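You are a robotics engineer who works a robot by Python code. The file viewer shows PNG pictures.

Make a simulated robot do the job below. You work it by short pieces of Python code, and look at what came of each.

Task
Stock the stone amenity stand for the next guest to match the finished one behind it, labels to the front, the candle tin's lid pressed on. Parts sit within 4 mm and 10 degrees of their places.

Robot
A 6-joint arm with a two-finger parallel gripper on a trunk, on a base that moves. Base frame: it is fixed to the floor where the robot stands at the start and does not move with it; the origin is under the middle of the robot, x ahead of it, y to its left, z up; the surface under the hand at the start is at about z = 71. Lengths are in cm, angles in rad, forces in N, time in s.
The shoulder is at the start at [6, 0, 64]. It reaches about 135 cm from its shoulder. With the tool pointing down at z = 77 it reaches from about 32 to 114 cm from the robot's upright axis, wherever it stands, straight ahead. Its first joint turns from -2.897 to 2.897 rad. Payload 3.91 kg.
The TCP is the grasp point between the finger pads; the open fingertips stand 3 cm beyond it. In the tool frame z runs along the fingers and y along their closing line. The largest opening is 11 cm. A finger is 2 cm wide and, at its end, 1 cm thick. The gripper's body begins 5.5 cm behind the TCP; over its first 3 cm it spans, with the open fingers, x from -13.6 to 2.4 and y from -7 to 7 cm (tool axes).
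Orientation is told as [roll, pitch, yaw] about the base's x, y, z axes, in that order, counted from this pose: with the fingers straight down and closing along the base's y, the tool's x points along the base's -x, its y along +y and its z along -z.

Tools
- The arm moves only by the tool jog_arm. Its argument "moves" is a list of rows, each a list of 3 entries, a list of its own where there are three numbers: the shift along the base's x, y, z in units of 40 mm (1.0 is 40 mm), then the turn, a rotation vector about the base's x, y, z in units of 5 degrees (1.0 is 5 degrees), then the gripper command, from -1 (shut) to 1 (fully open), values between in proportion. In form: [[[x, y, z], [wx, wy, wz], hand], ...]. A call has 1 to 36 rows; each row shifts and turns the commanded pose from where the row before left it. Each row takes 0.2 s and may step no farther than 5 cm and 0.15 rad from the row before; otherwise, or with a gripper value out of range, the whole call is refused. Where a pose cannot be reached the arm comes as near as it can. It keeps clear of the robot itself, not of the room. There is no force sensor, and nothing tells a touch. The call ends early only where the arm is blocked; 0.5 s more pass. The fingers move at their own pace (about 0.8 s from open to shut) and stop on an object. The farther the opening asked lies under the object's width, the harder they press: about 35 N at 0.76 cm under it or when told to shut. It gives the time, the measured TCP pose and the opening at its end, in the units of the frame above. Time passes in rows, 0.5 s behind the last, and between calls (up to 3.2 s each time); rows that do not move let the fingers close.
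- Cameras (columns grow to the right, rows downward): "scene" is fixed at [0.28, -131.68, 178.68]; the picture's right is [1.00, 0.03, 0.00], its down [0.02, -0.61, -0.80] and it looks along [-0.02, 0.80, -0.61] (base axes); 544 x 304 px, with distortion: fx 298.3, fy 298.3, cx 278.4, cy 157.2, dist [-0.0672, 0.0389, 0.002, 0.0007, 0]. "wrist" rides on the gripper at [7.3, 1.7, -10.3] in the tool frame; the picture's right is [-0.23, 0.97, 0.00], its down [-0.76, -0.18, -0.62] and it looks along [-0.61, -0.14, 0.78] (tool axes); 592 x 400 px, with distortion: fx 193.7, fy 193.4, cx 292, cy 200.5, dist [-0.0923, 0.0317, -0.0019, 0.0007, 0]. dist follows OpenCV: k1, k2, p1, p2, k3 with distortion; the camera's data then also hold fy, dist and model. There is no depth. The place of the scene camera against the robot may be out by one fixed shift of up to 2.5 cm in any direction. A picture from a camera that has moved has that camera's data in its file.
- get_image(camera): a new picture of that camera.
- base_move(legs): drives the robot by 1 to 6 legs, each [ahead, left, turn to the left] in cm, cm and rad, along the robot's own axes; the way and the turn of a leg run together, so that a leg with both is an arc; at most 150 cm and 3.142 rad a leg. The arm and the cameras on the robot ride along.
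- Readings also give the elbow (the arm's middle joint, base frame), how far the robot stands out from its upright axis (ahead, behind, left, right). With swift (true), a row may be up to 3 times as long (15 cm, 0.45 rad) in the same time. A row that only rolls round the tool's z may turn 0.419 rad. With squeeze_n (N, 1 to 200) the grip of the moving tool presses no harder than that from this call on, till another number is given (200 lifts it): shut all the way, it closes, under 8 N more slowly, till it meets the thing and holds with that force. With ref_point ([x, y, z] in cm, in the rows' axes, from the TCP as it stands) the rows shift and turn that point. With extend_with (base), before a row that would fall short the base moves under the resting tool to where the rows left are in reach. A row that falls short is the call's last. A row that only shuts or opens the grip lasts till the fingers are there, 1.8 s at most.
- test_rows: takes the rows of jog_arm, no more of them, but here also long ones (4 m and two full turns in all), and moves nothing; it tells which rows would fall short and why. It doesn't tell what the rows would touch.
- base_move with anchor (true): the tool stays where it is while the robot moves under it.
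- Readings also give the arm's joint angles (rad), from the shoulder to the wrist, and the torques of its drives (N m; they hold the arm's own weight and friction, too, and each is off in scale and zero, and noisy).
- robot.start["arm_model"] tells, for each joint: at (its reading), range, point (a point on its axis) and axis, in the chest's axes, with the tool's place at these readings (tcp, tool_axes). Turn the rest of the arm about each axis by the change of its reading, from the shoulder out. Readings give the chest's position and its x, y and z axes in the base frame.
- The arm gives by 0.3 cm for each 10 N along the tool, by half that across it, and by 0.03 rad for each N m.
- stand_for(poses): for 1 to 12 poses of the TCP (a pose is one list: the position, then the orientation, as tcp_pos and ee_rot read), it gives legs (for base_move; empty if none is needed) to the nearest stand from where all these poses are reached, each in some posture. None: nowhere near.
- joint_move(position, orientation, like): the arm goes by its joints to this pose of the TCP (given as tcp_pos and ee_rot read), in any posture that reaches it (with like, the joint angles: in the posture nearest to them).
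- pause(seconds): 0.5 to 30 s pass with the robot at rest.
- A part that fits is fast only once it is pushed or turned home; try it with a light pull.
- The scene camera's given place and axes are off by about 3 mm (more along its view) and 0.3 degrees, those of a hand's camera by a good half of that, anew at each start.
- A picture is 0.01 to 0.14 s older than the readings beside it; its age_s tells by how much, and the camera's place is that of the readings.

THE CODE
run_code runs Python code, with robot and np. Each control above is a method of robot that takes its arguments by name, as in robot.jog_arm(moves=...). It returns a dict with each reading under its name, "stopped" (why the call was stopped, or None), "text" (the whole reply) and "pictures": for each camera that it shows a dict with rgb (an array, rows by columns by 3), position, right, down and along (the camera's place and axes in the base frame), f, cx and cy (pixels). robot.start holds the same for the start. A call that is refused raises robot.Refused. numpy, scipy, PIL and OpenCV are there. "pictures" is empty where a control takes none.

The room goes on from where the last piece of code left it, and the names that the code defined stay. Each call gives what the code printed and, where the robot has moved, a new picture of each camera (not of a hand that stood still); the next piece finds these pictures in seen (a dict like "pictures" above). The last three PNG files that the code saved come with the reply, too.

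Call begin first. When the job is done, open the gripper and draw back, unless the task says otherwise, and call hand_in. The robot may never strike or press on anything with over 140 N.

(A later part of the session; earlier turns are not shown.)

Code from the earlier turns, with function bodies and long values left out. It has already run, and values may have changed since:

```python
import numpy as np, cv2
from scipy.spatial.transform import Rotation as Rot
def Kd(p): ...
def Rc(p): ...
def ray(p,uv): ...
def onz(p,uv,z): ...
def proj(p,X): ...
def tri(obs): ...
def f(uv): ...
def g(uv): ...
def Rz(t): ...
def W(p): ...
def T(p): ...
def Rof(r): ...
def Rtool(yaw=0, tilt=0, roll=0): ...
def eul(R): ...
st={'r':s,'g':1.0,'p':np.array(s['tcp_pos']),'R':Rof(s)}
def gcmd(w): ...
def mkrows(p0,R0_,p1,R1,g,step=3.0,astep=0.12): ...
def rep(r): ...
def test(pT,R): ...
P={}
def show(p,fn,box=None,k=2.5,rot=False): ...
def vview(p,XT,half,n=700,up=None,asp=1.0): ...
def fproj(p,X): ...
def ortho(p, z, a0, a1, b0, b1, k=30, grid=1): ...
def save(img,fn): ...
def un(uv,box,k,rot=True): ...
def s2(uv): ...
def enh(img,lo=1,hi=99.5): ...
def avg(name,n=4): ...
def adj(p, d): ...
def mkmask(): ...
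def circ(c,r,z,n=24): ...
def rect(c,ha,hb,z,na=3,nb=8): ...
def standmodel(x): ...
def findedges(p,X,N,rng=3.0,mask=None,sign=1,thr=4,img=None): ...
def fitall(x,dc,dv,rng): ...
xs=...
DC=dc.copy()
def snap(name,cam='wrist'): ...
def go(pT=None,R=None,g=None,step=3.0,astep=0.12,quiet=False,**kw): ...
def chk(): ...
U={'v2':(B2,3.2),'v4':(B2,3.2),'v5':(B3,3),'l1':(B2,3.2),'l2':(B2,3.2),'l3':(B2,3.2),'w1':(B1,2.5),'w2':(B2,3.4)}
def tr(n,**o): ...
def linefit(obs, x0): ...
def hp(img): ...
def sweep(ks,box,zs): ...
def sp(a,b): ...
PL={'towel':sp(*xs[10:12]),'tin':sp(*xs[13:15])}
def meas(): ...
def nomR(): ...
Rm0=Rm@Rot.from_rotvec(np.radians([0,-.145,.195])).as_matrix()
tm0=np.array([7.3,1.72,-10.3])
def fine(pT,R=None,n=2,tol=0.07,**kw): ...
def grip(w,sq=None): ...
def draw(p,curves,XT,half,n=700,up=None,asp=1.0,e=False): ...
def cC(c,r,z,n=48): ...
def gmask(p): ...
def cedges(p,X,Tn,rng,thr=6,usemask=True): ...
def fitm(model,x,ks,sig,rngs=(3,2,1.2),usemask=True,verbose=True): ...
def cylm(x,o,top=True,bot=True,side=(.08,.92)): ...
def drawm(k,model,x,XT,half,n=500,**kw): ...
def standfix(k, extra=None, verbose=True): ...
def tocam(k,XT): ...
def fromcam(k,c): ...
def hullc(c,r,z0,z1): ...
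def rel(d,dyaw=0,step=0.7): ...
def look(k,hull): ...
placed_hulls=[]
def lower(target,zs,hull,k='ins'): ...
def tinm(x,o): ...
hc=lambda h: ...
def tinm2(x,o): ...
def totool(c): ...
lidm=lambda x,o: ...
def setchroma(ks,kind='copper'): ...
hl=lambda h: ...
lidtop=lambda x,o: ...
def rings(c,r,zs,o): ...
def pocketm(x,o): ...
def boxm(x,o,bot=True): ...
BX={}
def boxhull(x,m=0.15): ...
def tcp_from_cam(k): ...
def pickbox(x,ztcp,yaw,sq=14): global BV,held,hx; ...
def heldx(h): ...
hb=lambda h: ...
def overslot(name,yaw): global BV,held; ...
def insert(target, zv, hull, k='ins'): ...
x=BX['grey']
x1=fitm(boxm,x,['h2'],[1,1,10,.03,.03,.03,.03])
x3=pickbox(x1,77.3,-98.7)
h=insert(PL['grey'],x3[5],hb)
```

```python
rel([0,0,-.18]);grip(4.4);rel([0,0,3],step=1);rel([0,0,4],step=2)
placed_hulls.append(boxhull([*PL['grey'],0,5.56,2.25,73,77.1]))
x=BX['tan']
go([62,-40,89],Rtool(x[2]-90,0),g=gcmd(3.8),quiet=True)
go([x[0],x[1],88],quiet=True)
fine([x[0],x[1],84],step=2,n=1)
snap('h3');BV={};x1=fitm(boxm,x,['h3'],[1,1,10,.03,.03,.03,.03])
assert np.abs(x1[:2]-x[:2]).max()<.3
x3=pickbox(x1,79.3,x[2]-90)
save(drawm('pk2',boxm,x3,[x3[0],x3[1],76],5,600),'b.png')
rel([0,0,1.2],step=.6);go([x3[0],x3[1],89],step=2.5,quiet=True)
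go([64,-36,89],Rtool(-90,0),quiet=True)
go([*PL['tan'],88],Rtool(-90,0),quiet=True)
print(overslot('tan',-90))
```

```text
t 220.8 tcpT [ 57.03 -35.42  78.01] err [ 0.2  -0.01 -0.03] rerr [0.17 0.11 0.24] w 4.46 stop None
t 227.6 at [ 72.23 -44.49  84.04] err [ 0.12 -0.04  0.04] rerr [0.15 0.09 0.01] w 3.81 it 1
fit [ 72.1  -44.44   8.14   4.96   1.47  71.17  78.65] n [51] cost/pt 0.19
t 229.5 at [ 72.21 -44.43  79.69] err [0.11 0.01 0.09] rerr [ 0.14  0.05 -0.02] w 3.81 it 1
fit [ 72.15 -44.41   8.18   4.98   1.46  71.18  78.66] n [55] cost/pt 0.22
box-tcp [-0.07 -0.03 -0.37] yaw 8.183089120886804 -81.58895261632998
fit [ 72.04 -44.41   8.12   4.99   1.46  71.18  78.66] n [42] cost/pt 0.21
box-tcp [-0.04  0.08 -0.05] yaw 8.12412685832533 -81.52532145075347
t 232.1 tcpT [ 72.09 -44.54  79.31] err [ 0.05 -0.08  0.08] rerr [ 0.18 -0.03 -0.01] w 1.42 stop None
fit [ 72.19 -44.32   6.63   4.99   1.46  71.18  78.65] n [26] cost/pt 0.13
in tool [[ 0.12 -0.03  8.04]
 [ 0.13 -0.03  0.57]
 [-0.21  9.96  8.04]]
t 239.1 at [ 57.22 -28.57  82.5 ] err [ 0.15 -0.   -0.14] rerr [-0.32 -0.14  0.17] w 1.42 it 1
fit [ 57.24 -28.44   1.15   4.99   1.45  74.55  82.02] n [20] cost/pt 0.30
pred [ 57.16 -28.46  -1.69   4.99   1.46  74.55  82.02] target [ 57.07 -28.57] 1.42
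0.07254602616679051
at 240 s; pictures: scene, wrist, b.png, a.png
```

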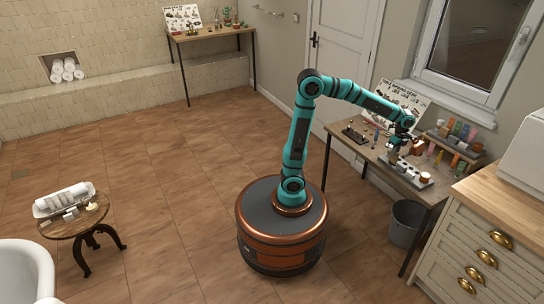

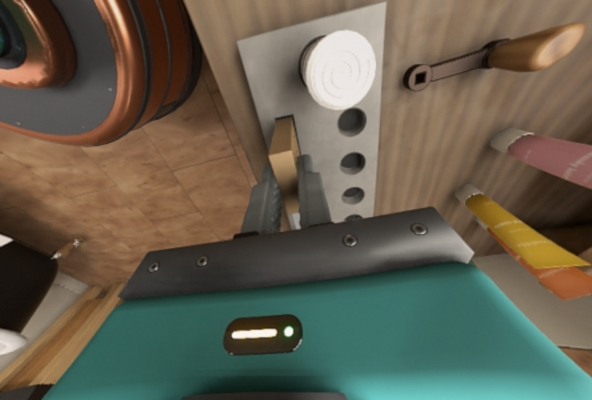

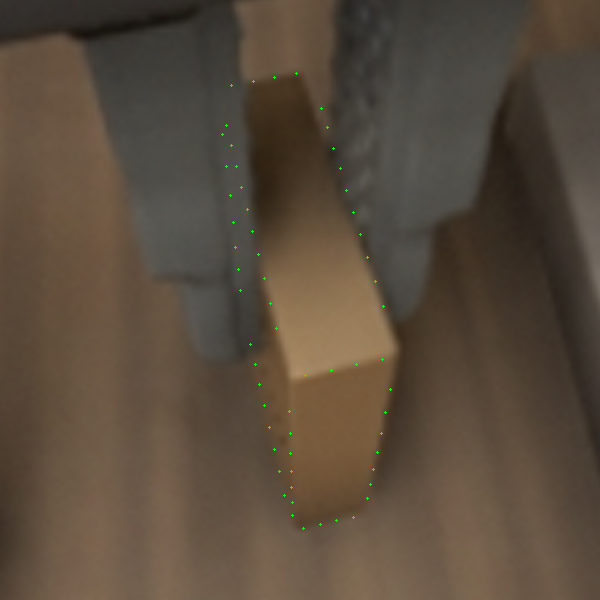

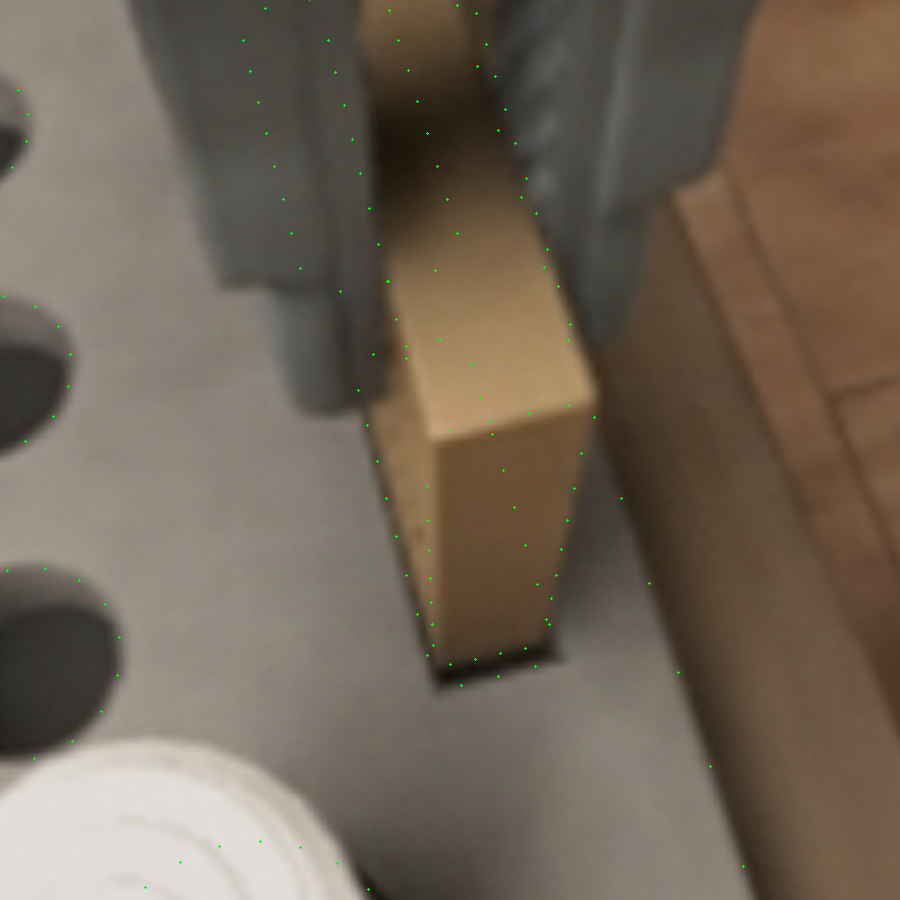

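```python
def fromtool(t):
    dR=Rot.from_rotvec(np.radians(DC[3:])).as_matrix()
    return (np.array(t,float)-tm0-DC[:3])@(Rm0@dR.T).T
held=fromtool([[.12,.01,8.04],[.12,.01,.57],[.12,10.01,8.04]])
h=look('ov',hb);x=heldx(h);print(x);rel([0,0,0],xs[2]-x[2])
h=insert(PL['tan'],x3[5],hb);print(heldx(h))
save(draw(P['ins'],[boxm(heldx(h),T(P['ins']['position']))[0],T(standmodel(xs)[0])],[*PL['tan'],75.5],6,800),'a.png')
```

```text
[ 57.16 -28.39   1.5    4.99   1.46  74.5   81.97]
hover off [ 0.05 -0.  ] z 74.01 top [ 0.1 -0. ] w 1.42 tq [-0.08, -25.17, -1.29, -17.22, -0.38, -0.18]
in off [ 0.03 -0.03] z 73.39 top [ 0.07 -0.03] w 1.42 tq [-1.23, -25.45, -0.35, -17.11, -0.19, -0.25]
in off [-0.03  0.07] z 72.73 top [-0.01  0.09] w 1.42 tq [-1.59, -25.22, -1.6, -16.24, -0.06, -0.1]
in off [-0.09  0.06] z 72.12 top [-0.05  0.09] w 1.42 tq [-2.13, -23.43, -0.56, -14.63, -0.01, -0.06]
[ 56.98 -28.5    0.21   4.99   1.46  72.25  79.72]
at 244 s; pictures: scene, wrist, a.png
```

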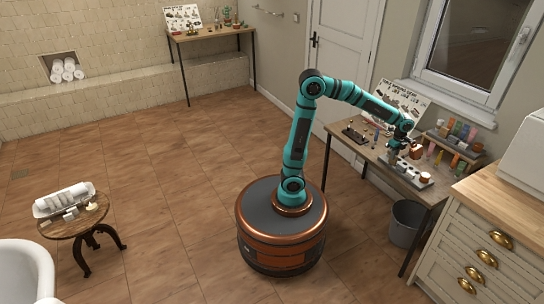

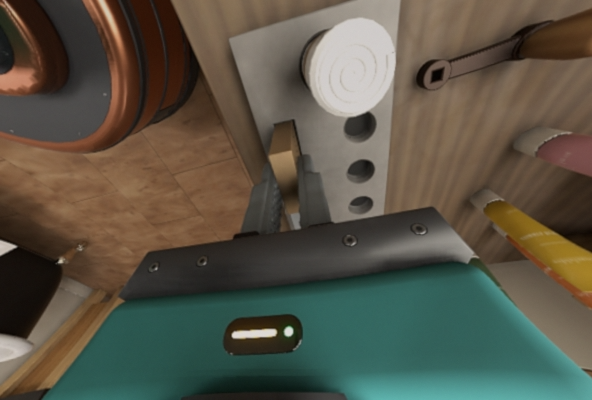

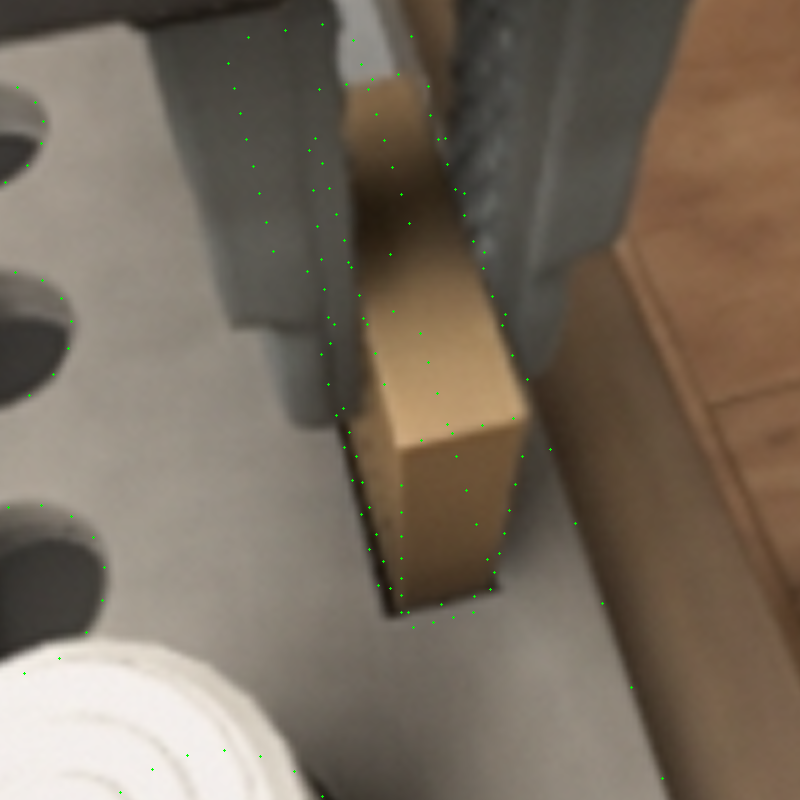

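```python
grip(3.6);rel([0,0,3],step=1);rel([0,0,6],step=2)
placed_hulls.append(boxhull([*PL['tan'],0,5,1.46,73,79.7]))
go([72,-42,91],Rtool(-90,0),g=1.0,quiet=True);snap('u1')
go([76,-44,91],Rtool(-45,0),quiet=True);snap('u2')
go([74,-42,90],Rtool(0,12),quiet=True);snap('u3')
# tube: a,b,yaw,z0, ta,tb(deg lean toward +a,+b), H, hw, rcap, hcap, rbody
def tubeR(x): return Rot.from_rotvec(np.radians([-x[5],x[4],0])).as_matrix()@Rz(np.radians(x[2]))
def tubem(x,o,body=True):
    R=tubeR(x);c=np.array([x[0],x[1],x[3]]);ol=(o-c)@R;H,hw,rc,hcp,rb=x[6:11]
    X,Tn=cylm([0,0,rc,0,hcp],ol,top=False,side=(.15,.85));X=list(X[np.r_[0:24:2,24:36]]);Tn=list(Tn[np.r_[0:24:2,24:36]])
    for u in np.linspace(-.8,.8,10): X.append([0,u*hw,H]);Tn.append([0,1,0])
    def sil(u,sg):
        z=hcp+u*(H-hcp);ax=rb*(1-u)+.06*u;ay=rb+(hw-rb)*u
        q=np.array([ol[0]/ax,ol[1]/ay]);t=np.arctan2(q[1],q[0])+sg*np.arccos(min(1/np.linalg.norm(q),.999))
        return np.array([ax*np.cos(t),ay*np.sin(t),z])
    for sg in(1,-1):
        for u in np.linspace(.08,.97,14):
            p=sil(u,sg);d=sil(u+.01,sg)-p;X.append(p);Tn.append(d/np.linalg.norm(d))
    return np.array(X)@R.T+c,np.array(Tn,float)@R.T
TB={};sh=[12.25,1.72,1.2,1.8,1.12]
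for n,x,ks in [('pink',[81.9,-33.85,4],['h2','u3','u2','r2','w2','v3']),('orange',[85.5,-48.1,-20],['u1','u2','u3','r2','r1','v2']),('green',[81.6,-54.1,30],['u1','u2','u3','c1','r2','c2'])]:
    TB[n]=fitm(tubem,x+[71.05,0,0]+sh,ks,[1,1,15,.05,.01,.01,.5,.2,.2,.3,.2],rngs=(4,2.5,1.5))
    I=[drawm(k,tubem,TB[n],[x[0],x[1],77.5],5,330,asp=1.5) for k in ks]
    save(np.vstack([np.hstack(I[:3]),np.hstack(I[3:])]),n+'.png')
```

```text
t 244.5 tcpT [ 56.84 -28.65  80.17] err [-0.11  0.17 -0.02] rerr [-0.06  0.29  0.06] w 3.61 stop None
fit [ 82.03 -33.88   1.69  71.09   0.     0.    12.41   1.82   1.23   2.7    1.29] n [41, 36, 58, 49, 53, 50] cost/pt 0.74
fit [ 85.59 -47.91 -23.22  71.1    0.     0.    12.02   1.82   1.23   1.87   1.23] n [31, 52, 58, 55, 40, 35] cost/pt 0.59
fit [ 81.69 -53.97  30.31  71.11  -0.     0.    12.06   1.76   1.23   2.22   1.27] n [27, 45, 30, 41, 57, 43] cost/pt 0.77
at 253 s; pictures: scene, wrist, pink.png, orange.png, green.png
```

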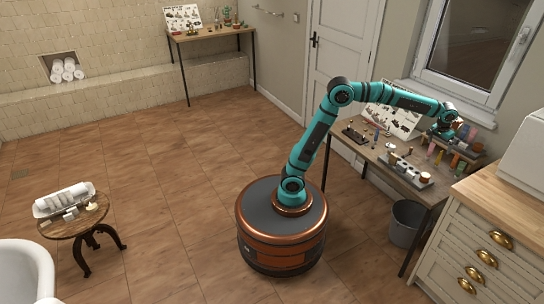

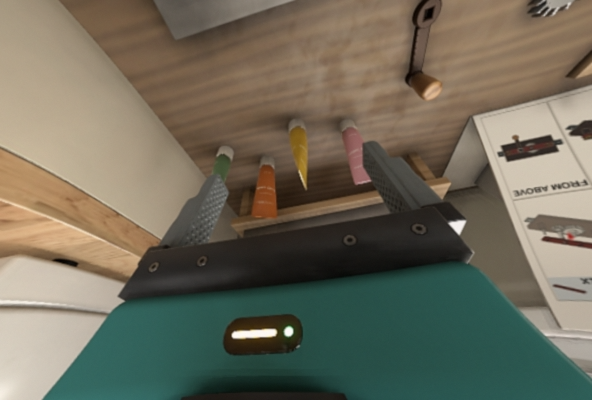

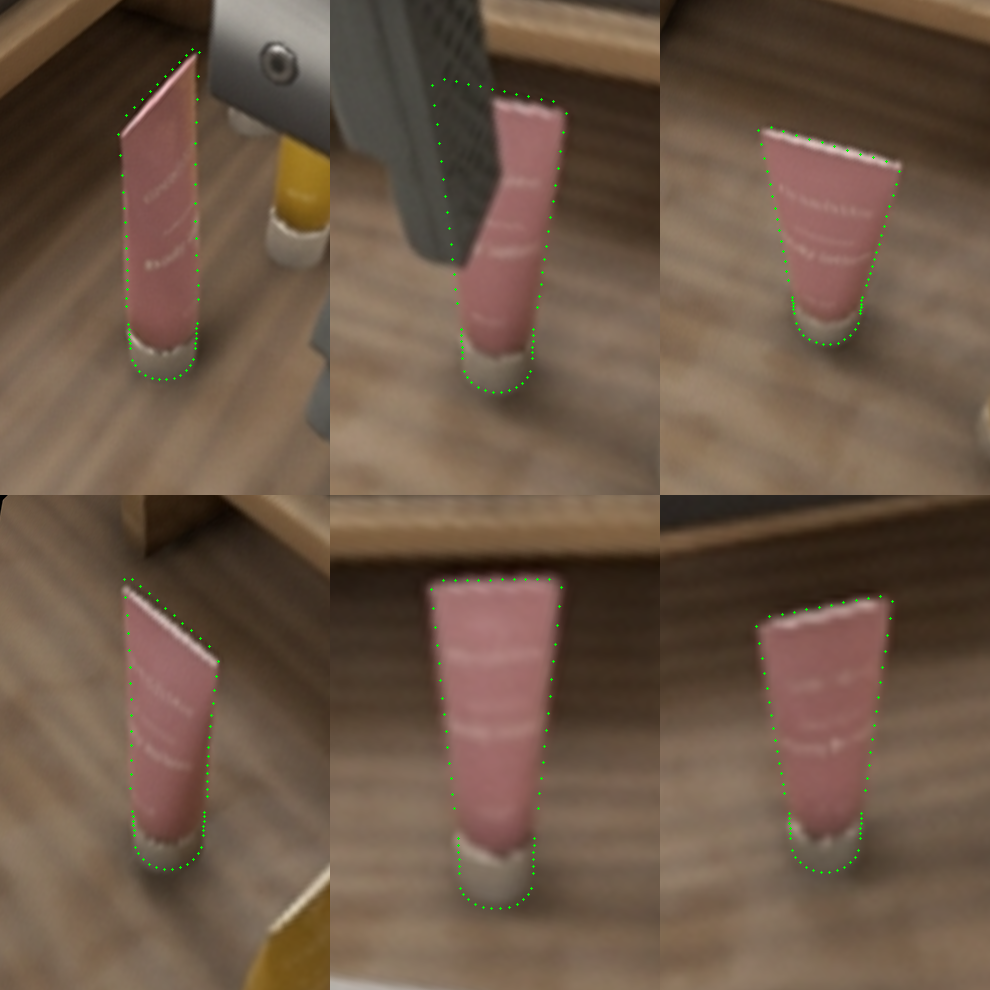

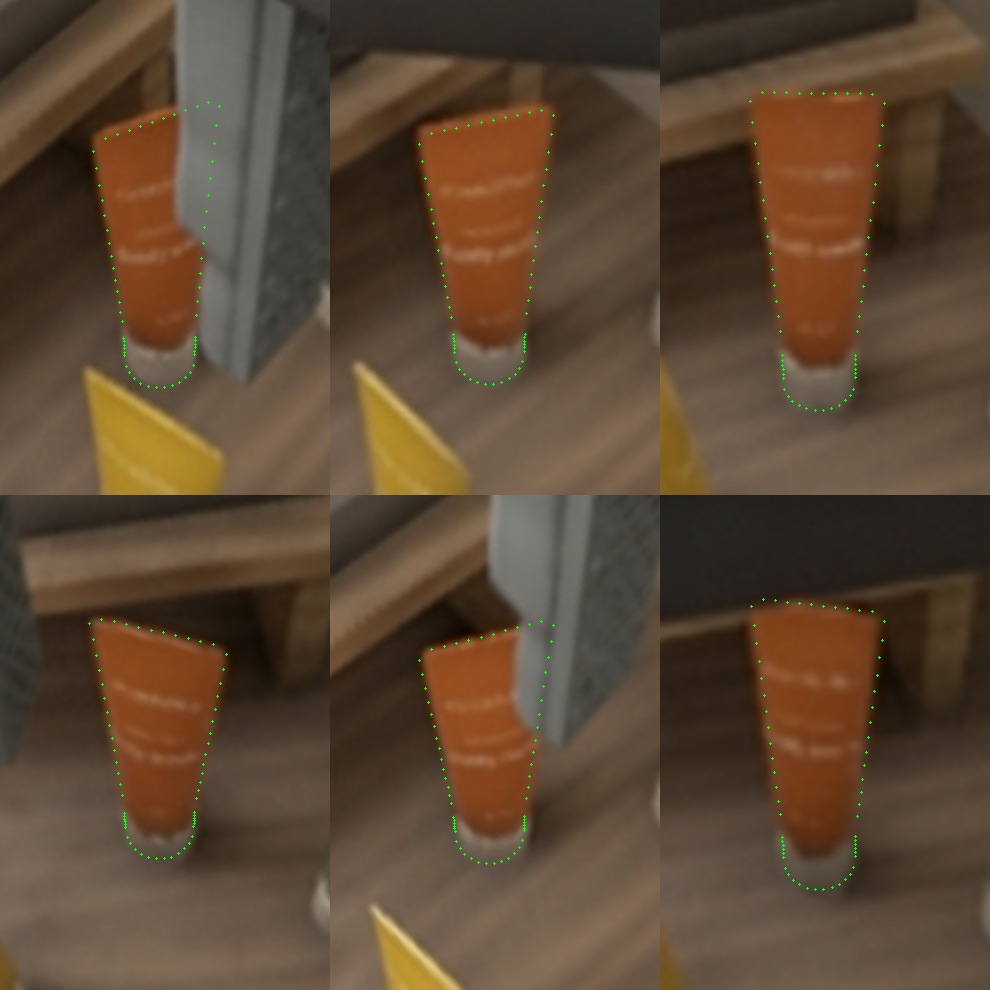

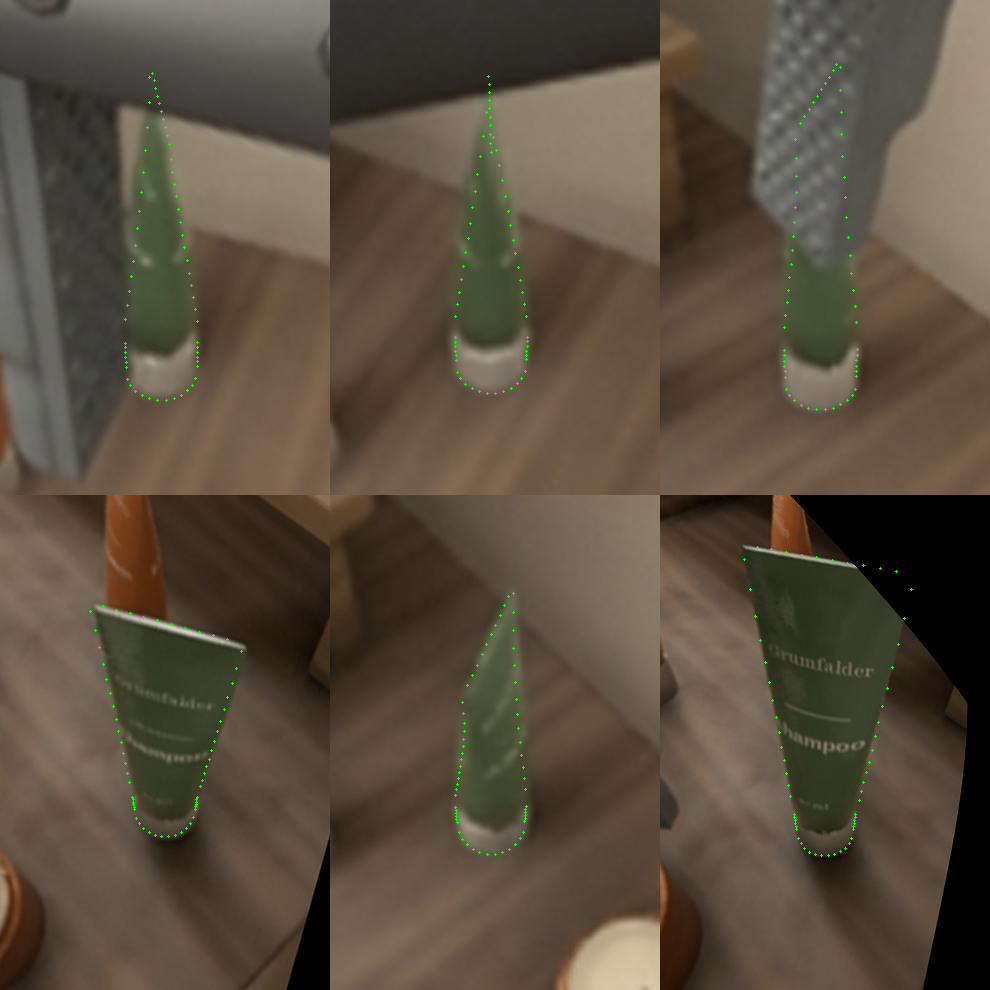

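```python
PW=1.45
def tubem(x,o,body=True):
    R=tubeR(x);c=np.array([x[0],x[1],x[3]]);ol=(o-c)@R;H,hw,rc,hcp,rb=x[6:11];pw=x[11]
    X,Tn=cylm([0,0,rc,0,hcp],ol,top=False,side=(.15,.85));X=list(X[np.r_[0:24:2,24:36]]);Tn=list(Tn[np.r_[0:24:2,24:36]])
    for u in np.linspace(-.8,.8,10): X.append([0,u*hw,H]);Tn.append([0,1,0])
    def sil(u,sg):
        z=hcp+u*(H-hcp);ax=rb*(1-u**pw)+.06*u**pw;ay=rb+(hw-rb)*u
        q=np.array([ol[0]/ax,ol[1]/ay]);t=np.arctan2(q[1],q[0])+sg*np.arccos(min(1/np.linalg.norm(q),.999))
        return np.array([ax*np.cos(t),ay*np.sin(t),z])
    for sg in(1,-1):
        for u in np.linspace(.08,.97,14):
            p=sil(u,sg);d=sil(u+.01,sg)-p;X.append(p);Tn.append(d/np.linalg.norm(d))
    return np.array(X)@R.T+c,np.array(Tn,float)@R.T
for n,ks in [('green',['u1','u2','u3','c1','r2','c2','r1']),('pink',['h2','u3','u2','r2','w2','v3']),('orange',['u1','u2','u3','r2','r1','v2','c1'])]:
    x=np.r_[TB[n][:6],12.1,1.76,1.22,2.0,1.18,1.45]
    TB[n]=fitm(tubem,x,ks,[1,1,15,.05,.01,.01,.1,.1,.1,.02,.1,.3],rngs=(2.5,1.5))
tr('riser',r2=(696,210),w2=(1020,470))
for k,uvs in [('r2',[(690,205),(480,305),(250,410),(0,545)]),('w2',[(1015,468),(800,525),(530,598)]),('r1',[(365,375),(290,570),(200,870)])]:
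    print(k,T(onz(P[k],[un(u,*U[k]) for u in uvs],80.1)))
x=TB['pink']
go([x[0]-4,x[1],93],Rtool(x[2]-90,0),g=gcmd(3.6),quiet=True)
fine([x[0],x[1],88],step=2,n=1)
SG=[1,1,10,.03,.01,.01]+[.01]*6
snap('p1');x1=fitm(tubem,x,['p1'],SG)
save(np.hstack([drawm('p1',tubem,x1,[x[0],x[1],78],5,700),ortho(P['p1'],80.1,82,92,-44,-32,k=70)]),'a.png')
```

```text
fit [ 81.68 -53.97  30.37  71.15   0.    -0.    12.03   1.76   1.23   2.     1.23   1.24] n [26, 48, 31, 42, 55, 47, 55] cost/pt 0.73
fit [ 82.03 -33.87   2.74  71.13   0.     0.    12.16   1.8    1.23   2.     1.23   1.95] n [50, 36, 51, 61, 54, 52] cost/pt 0.69
fit [ 85.58 -47.9  -25.28  71.13   0.     0.    12.06   1.81   1.25   2.     1.22   1.88] n [31, 57, 56, 54, 40, 35, 40] cost/pt 0.58
riser [ 89.18 -55.29  81.03] 0.9
r2 [[ 90.32 -55.73  80.1 ]
 [ 90.28 -44.98  80.1 ]
 [ 90.52 -35.24  80.1 ]
 [ 89.82 -27.03  80.1 ]]
w2 [[ 91.05 -55.74  80.1 ]
 [ 90.53 -38.95  80.1 ]
 [ 89.1  -20.43  80.1 ]]
r1 [[ 89.63 -51.47  80.1 ]
 [ 90.08 -43.71  80.1 ]
 [ 89.54 -36.19  80.1 ]]
t 258.7 at [ 82.03 -33.75  88.01] err [-0.    0.12  0.01] rerr [-0.07 -0.04  0.1 ] w 3.59 it 1
fit [ 81.87 -34.23   4.27  71.13   0.     0.    12.16   1.8    1.24   2.     1.23   1.95] n [57] cost/pt 0.62
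at 259 s; pictures: scene, wrist, a.png
```

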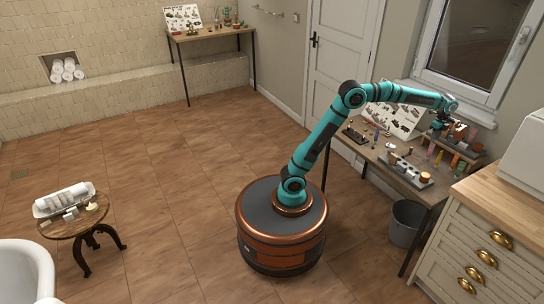

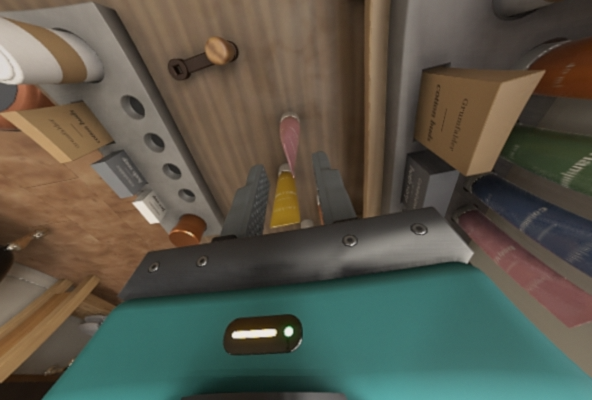

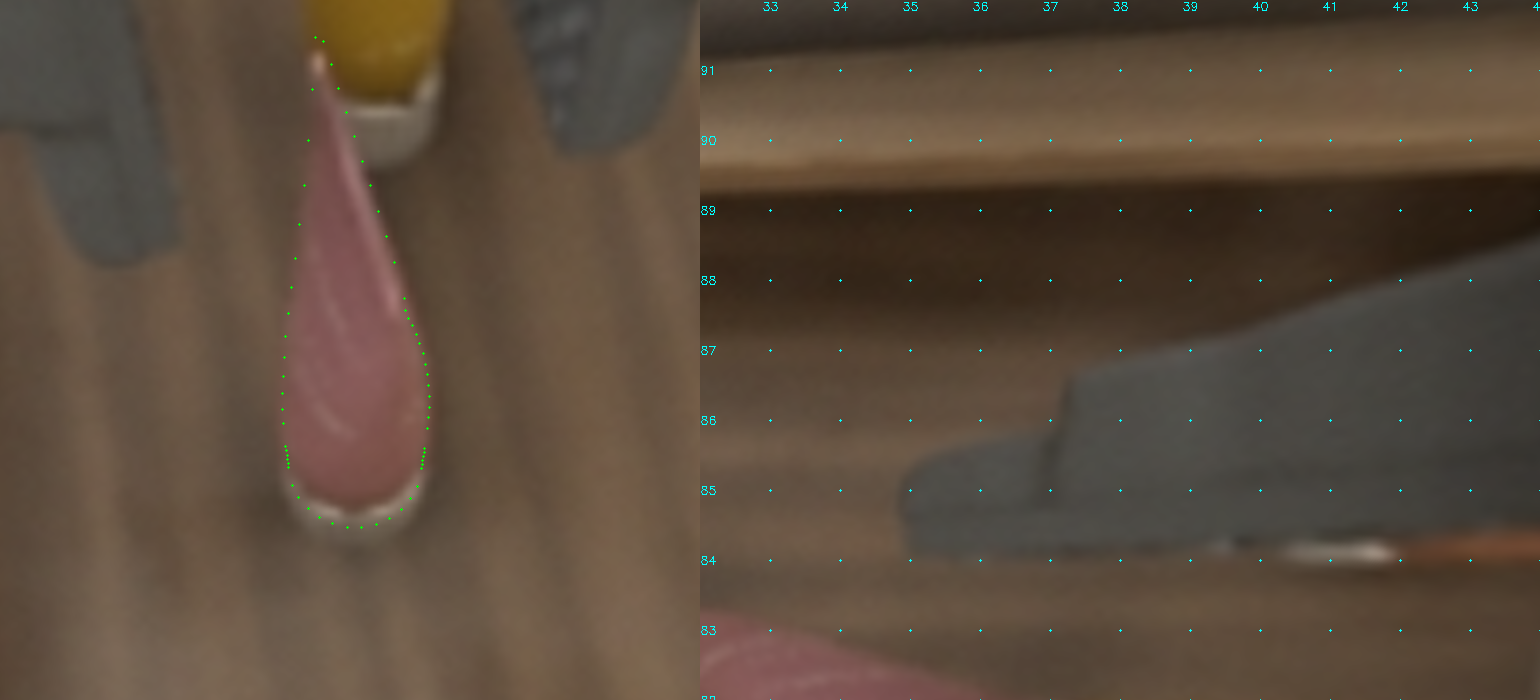

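```python
tubem0=tubem
def tubem(x,o):
    X,Tn=tubem0(x,o);R=tubeR(x);c=np.array([x[0],x[1],x[3]]);ol=(o-c)@R
    t=np.arctan2(ol[1],ol[0])+np.linspace(-1.1,1.1,12);r=x[10]-.03
    return np.vstack([X,np.c_[r*np.cos(t),r*np.sin(t),np.full(12,x[9])]@R.T+c]),np.vstack([Tn,np.c_[-np.sin(t),np.cos(t),0*t]@R.T])
for n,ks in [('green',['u1','u2','u3','c1','r2','c2','r1']),('pink',['h2','u3','u2','r2','w2','v3','p1']),('orange',['u1','u2','u3','r2','r1','v2','c1'])]:
    x=np.r_[TB[n][:6],12.05,1.76,1.22,1.9,1.2,1.6]
    TB[n]=fitm(tubem,x,ks,[1,1,15,.05,.01,.01,.1,.1,.1,.3,.1,.3],rngs=(1.5,1.2,1))
x=TB['pink']
x1=fitm(tubem,x,['p1'],SG,rngs=(1.5,1.2,1))
fine([x1[0],x1[1],82.6],step=1.2,n=1)
snap('p2');x2=fitm(tubem,x1,['p2'],SG,rngs=(1.5,1.2,1));tc,Rt=tcp_from_cam('p2');print(x2[:2]-tc[:2],tc)
save(np.hstack([drawm('p1',tubem,x1,[x[0],x[1],78],5,700),drawm('p2',tubem,x2,[x[0],x[1],78],5,700)]),'a.png')
```

```text
fit [ 81.67 -53.98  30.35  71.18   0.    -0.    12.01   1.77   1.23   2.13   1.2    1.68] n [20, 45, 42, 34, 64, 55, 54] cost/pt 0.50
fit [ 82.01 -33.87   2.39  71.16   0.     0.    12.09   1.82   1.24   2.08   1.21   1.99] n [58, 49, 52, 60, 41, 58, 54] cost/pt 0.48
fit [ 85.59 -47.9  -25.3   71.15   0.     0.    12.01   1.82   1.26   2.13   1.22   1.85] n [36, 58, 66, 59, 43, 37, 39] cost/pt 0.47
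fit [ 81.91 -33.95   5.9   71.17  -0.     0.    12.09   1.82   1.25   2.08   1.21   1.99] n [58] cost/pt 0.41
t 261.6 at [ 81.96 -33.96  82.49] err [ 0.06 -0.01 -0.11] rerr [-0.07 -0.12  0.11] w 3.59 it 1
fit [ 82.13 -33.97   2.75  71.17  -0.     0.    12.09   1.82   1.24   2.08   1.22   1.99] n [39] cost/pt 0.31
[0.04 0.  ] [ 82.09 -33.97  82.53]
at 262 s; pictures: scene, wrist, a.png
```

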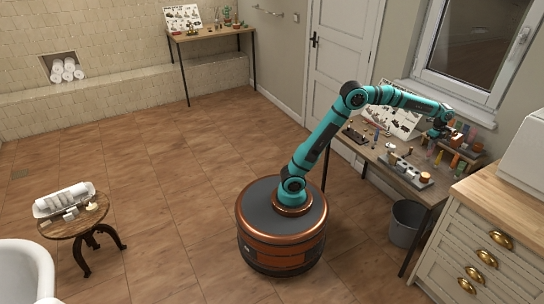

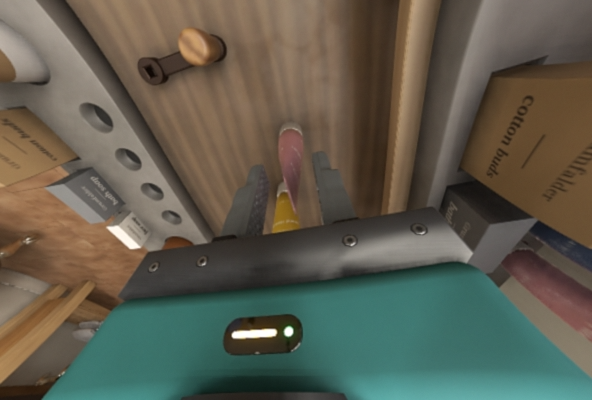

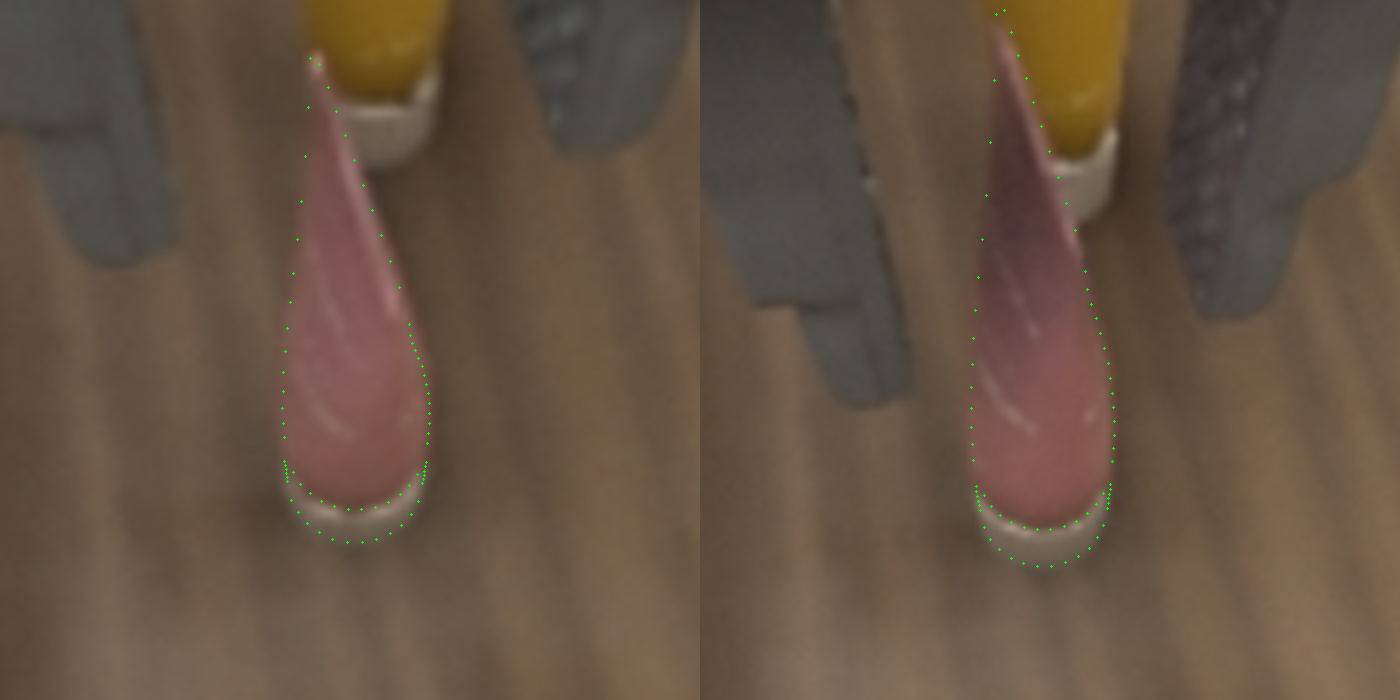

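```python
SGH=[1,1,2,.03,3,3]+[.01]*6
def setheld(k,x):
    global held,hx
    R=tubeR(x);c=np.array([x[0],x[1],x[3]])
    held=tocam(k,[c,c+R@[0,0,x[6]],c+R@[10,0,0]]);hx=x.copy();print('in tool',totool(held).round(2).tolist())
def heldt(h):
    ax=h[1]-h[0];v=h[2]-h[0]
    return np.r_[h[0,0],h[0,1],np.degrees(np.arctan2(v[1],v[0])),h[0,2],np.degrees(np.arctan2(ax[0],ax[2])),np.degrees(np.arctan2(ax[1],ax[2])),hx[6:]]
ht=lambda h:np.vstack([cC(h[0],1.35,h[0,2],16),cC(h[1],1.8,h[1,2],16)])
grip(0,7)
snap('p3');x3=fitm(tubem,x2,['p3'],SGH,rngs=(1.5,1.2,1));setheld('p3',x3)
rel([0,0,1.2],step=.4);rel([0,0,2],step=1)
snap('p4');x4=fitm(tubem,heldt(fromcam('p4',held)),['p4'],SGH,rngs=(1.5,1.2,1));setheld('p4',x4);print(st['r']['grip_width'])
save(np.hstack([drawm('p3',tubem,x3,[x3[0],x3[1],x3[3]+7],5,700),drawm('p4',tubem,x4,[x4[0],x4[1],x4[3]+7],5,700)]),'a.png')
```

```text
t 264.0 tcpT [ 81.73 -34.06  82.65] err [-0.18 -0.11  0.05] rerr [0.22 0.18 0.08] w 1.33 stop None
fit [ 82.   -33.93   2.93  71.18   0.01  -0.13  12.09   1.82   1.25   2.08   1.22   1.99] n [50] cost/pt 0.25
in tool [[0.05, 0.08, 11.36], [0.04, 0.07, -0.73], [0.07, 10.08, 11.35]]
fit [ 82.   -33.94   2.34  74.46  -0.04  -1.14  12.09   1.82   1.25   2.08   1.22   1.99] n [51] cost/pt 0.28
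in tool [[0.1, 0.08, 11.36], [-0.11, 0.06, -0.73], [0.03, 10.08, 11.34]]
1.33
at 266 s; pictures: scene, wrist, a.png
```

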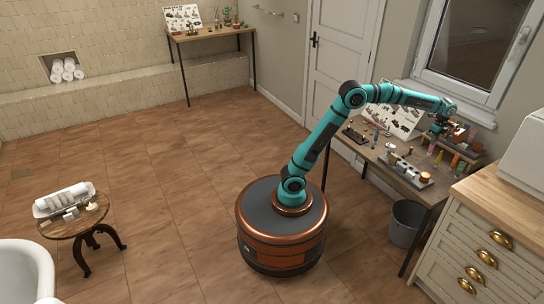

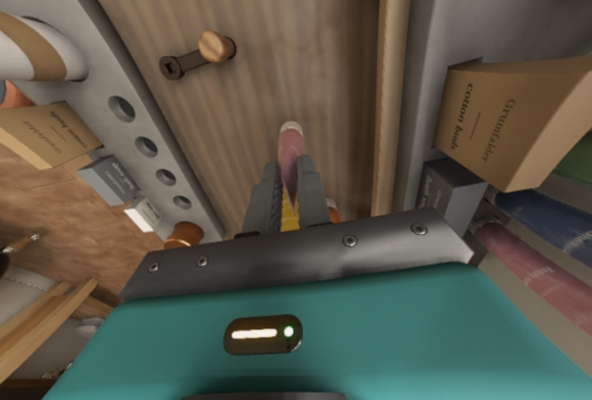

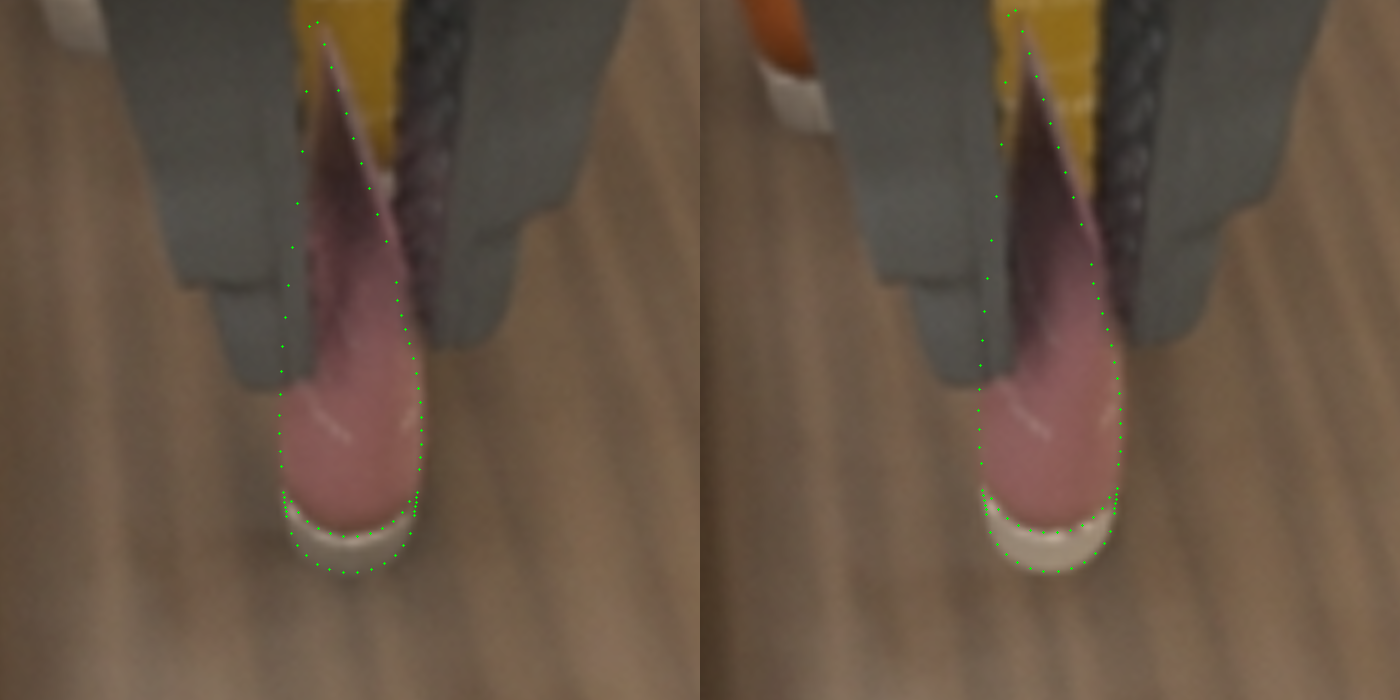

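```python
def overhole(name,yaw):
    zb=totool(held)[0,2]
    fine([*PL[name],74.6+zb],Rtool(yaw,0),step=1.5,n=1)
    h=look('ov',ht);x=heldt(h)
    x2=fitm(tubem,x,['ov'],[1,1,1,.02,.5,.5]+[.005]*6,rngs=(1.5,1.2,1));print('pred',x[:6],'target',PL[name],st['r']['grip_width'])
    save(np.hstack([draw(P['ov'],[tubem(x,T(P['ov']['position']))[0],T(standmodel(xs)[0])],[*PL[name],75],3.5,700),draw(P['ov'],[],[*PL[name],75],3.5,700)]),'a.png')
    return x2
setheld('p3',x3)
go([82,-33.9,88.5],step=1.5,quiet=True)
go([70,-35,88.5],Rtool(-90,0),step=2,quiet=True)
go([*PL['pink'],88.5],step=2,quiet=True)
x5=overhole('pink',-90)
```

```text
in tool [[0.05, 0.08, 11.36], [0.04, 0.07, -0.73], [0.07, 10.08, 11.35]]
t 272.4 at [ 63.35 -41.63  85.96] err [-0.07 -0.01  0.  ] rerr [ 0.26  0.04 -0.06] w 1.33 it 1
fit [ 63.49 -41.47   0.08  74.5   -0.56  -0.57  12.09   1.82   1.25   2.08   1.22   1.99] n [51] cost/pt 0.32
pred [ 63.46 -41.51  -0.06  74.5   -0.    -0.26] target [ 63.42 -41.62] 1.33
at 272 s; pictures: scene, wrist, a.png
```

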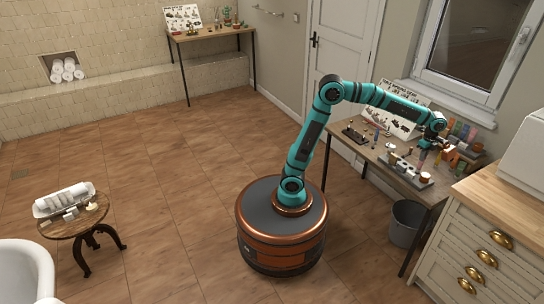

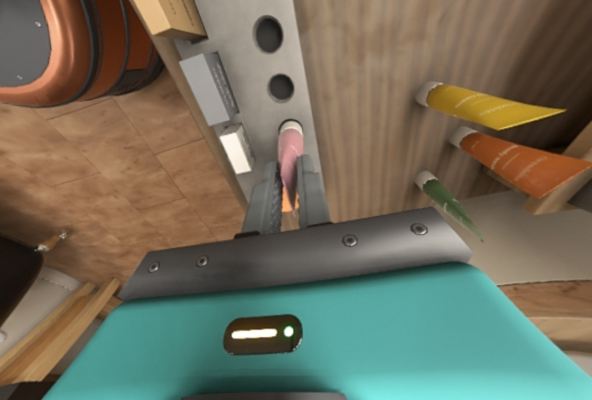

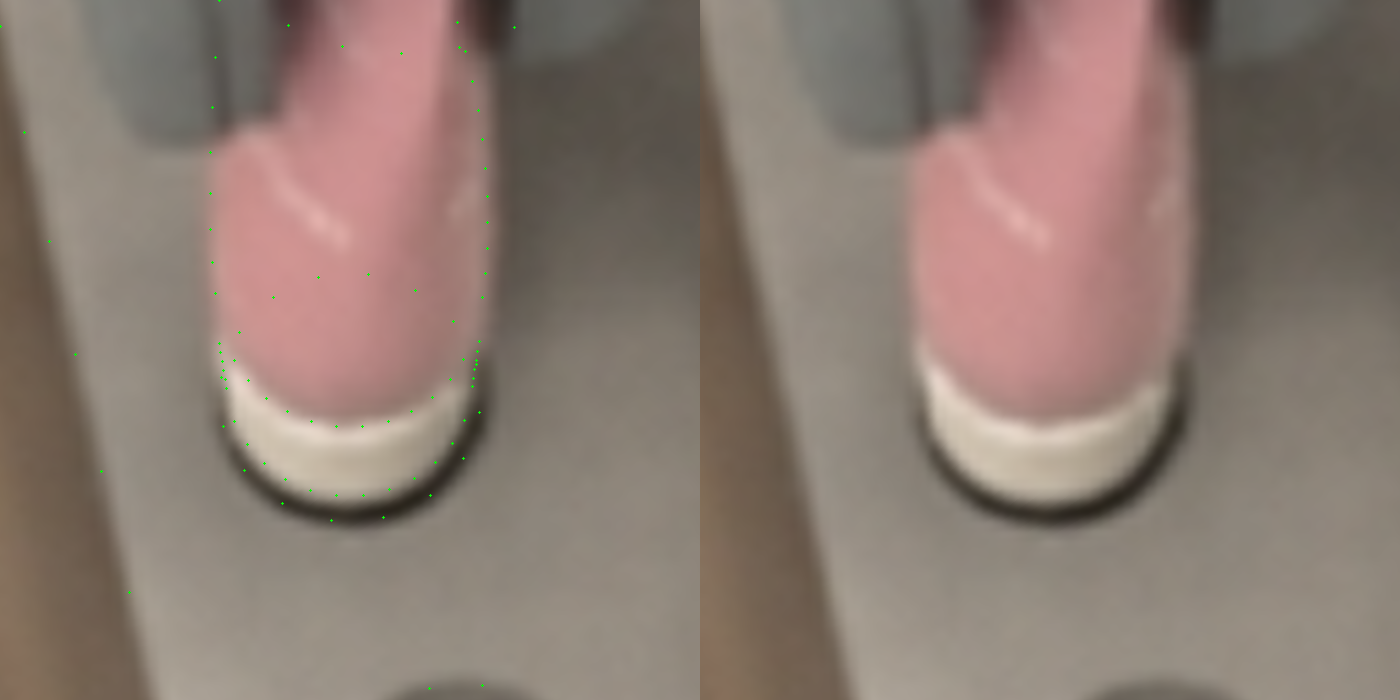

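```python
setheld('ov',x5)
h=insert(PL['pink'],x3[3],ht)
x=heldt(h);x6=fitm(tubem,x,['ins'],[1,1,1,.02,.5,.5]+[.005]*6,rngs=(1.5,1.2,1))
save(np.hstack([draw(P['ins'],[tubem(x,T(P['ins']['position']))[0],T(standmodel(xs)[0])],[*PL['pink'],77],5,700),draw(P['ins'],[],[*PL['pink'],77],5,700)]),'a.png')
```

```text
in tool [[0.08, 0.1, 11.36], [0.0, -0.02, -0.73], [0.13, 10.1, 11.25]]
hover off [-0.04 -0.03] z 73.90 top [-0.2  -0.17] w 1.33 tq [-0.96, -37.08, -0.8, -17.82, -0.35, -0.23]
in off [ 0.11 -0.11] z 73.14 top [-0.03 -0.14] w 1.33 tq [-1.78, -36.42, -1.42, -17.93, -0.27, -0.18]
in off [-0.01 -0.12] z 72.73 top [-0.18 -0.12] w 1.33 tq [-0.89, -36.08, -0.91, -17.35, -0.34, -0.21]
in off [-0.01 -0.  ] z 72.17 top [-0.13  0.  ] w 1.33 tq [-1.01, -36.64, -0.78, -17.79, -0.33, -0.21]
fit [ 63.37 -41.67   0.54  72.3   -0.32   0.42  12.09   1.82   1.25   2.08   1.22   1.99] n [49] cost/pt 0.24
at 276 s; pictures: scene, wrist, a.png
```

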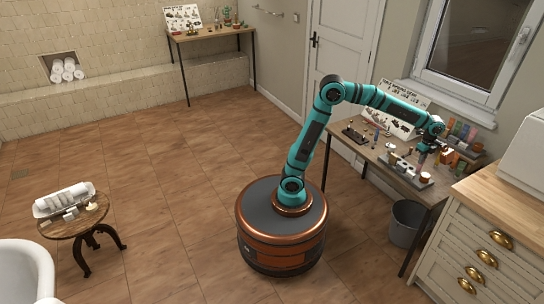

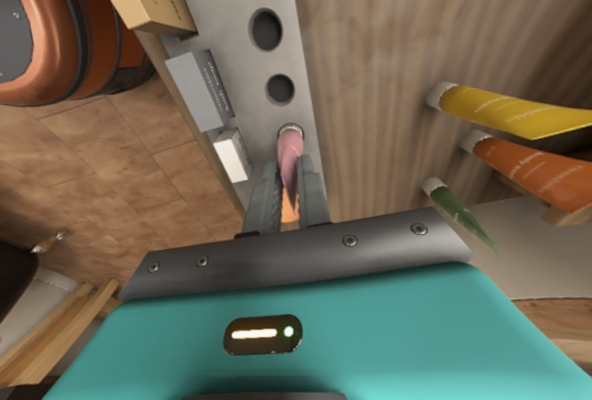

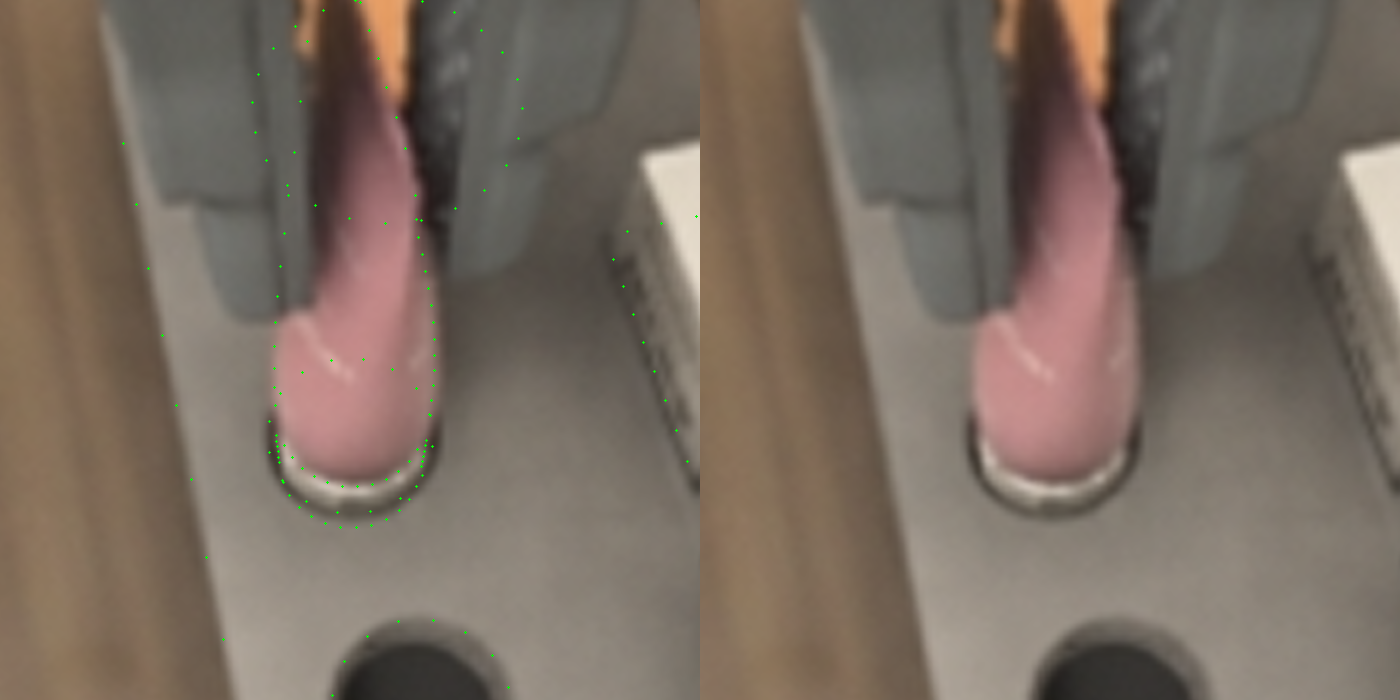

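```python
rel([0,0,-.12]);grip(3.4);rel([0,0,3],step=1);rel([0,0,5],step=2)
placed_hulls.append(np.vstack([cC(PL['pink'],1.4,73.5,16),cC(PL['pink'],1.8,84.3,16)]))
def hovertube(n,yaw):
    x=TB[n]
    fine([x[0],x[1],88],Rtool(yaw,0),step=2,n=1)
    snap('p1');x1=fitm(tubem,x,['p1'],SG,rngs=(1.5,1.2,1))
    save(drawm('p1',tubem,x1,[x[0],x[1],78],6,700),'a.png');return x1
x=TB['orange']
go([80,-46,93],Rtool(x[2]-90,0),g=gcmd(3.0),quiet=True)
x1=hovertube('orange',x[2]-90)
show(snap('sx','scene'),'c.png',box=(370,70,510,200),k=7)
```

```text
t 277.3 tcpT [ 63.26 -41.71  83.67] err [-0.07 -0.12 -0.09] rerr [-0.23  0.   -0.16] w 3.41 stop None
t 283.2 at [ 85.5  -47.92  87.96] err [-0.09 -0.02 -0.04] rerr [ 0.11 -0.05  0.31] w 3.05 it 1
fit [ 85.64 -47.81 -24.66  71.15   0.     0.    12.01   1.82   1.26   2.13   1.21   1.85] n [55] cost/pt 0.51
at 283 s; pictures: scene, wrist, a.png, c.png
```

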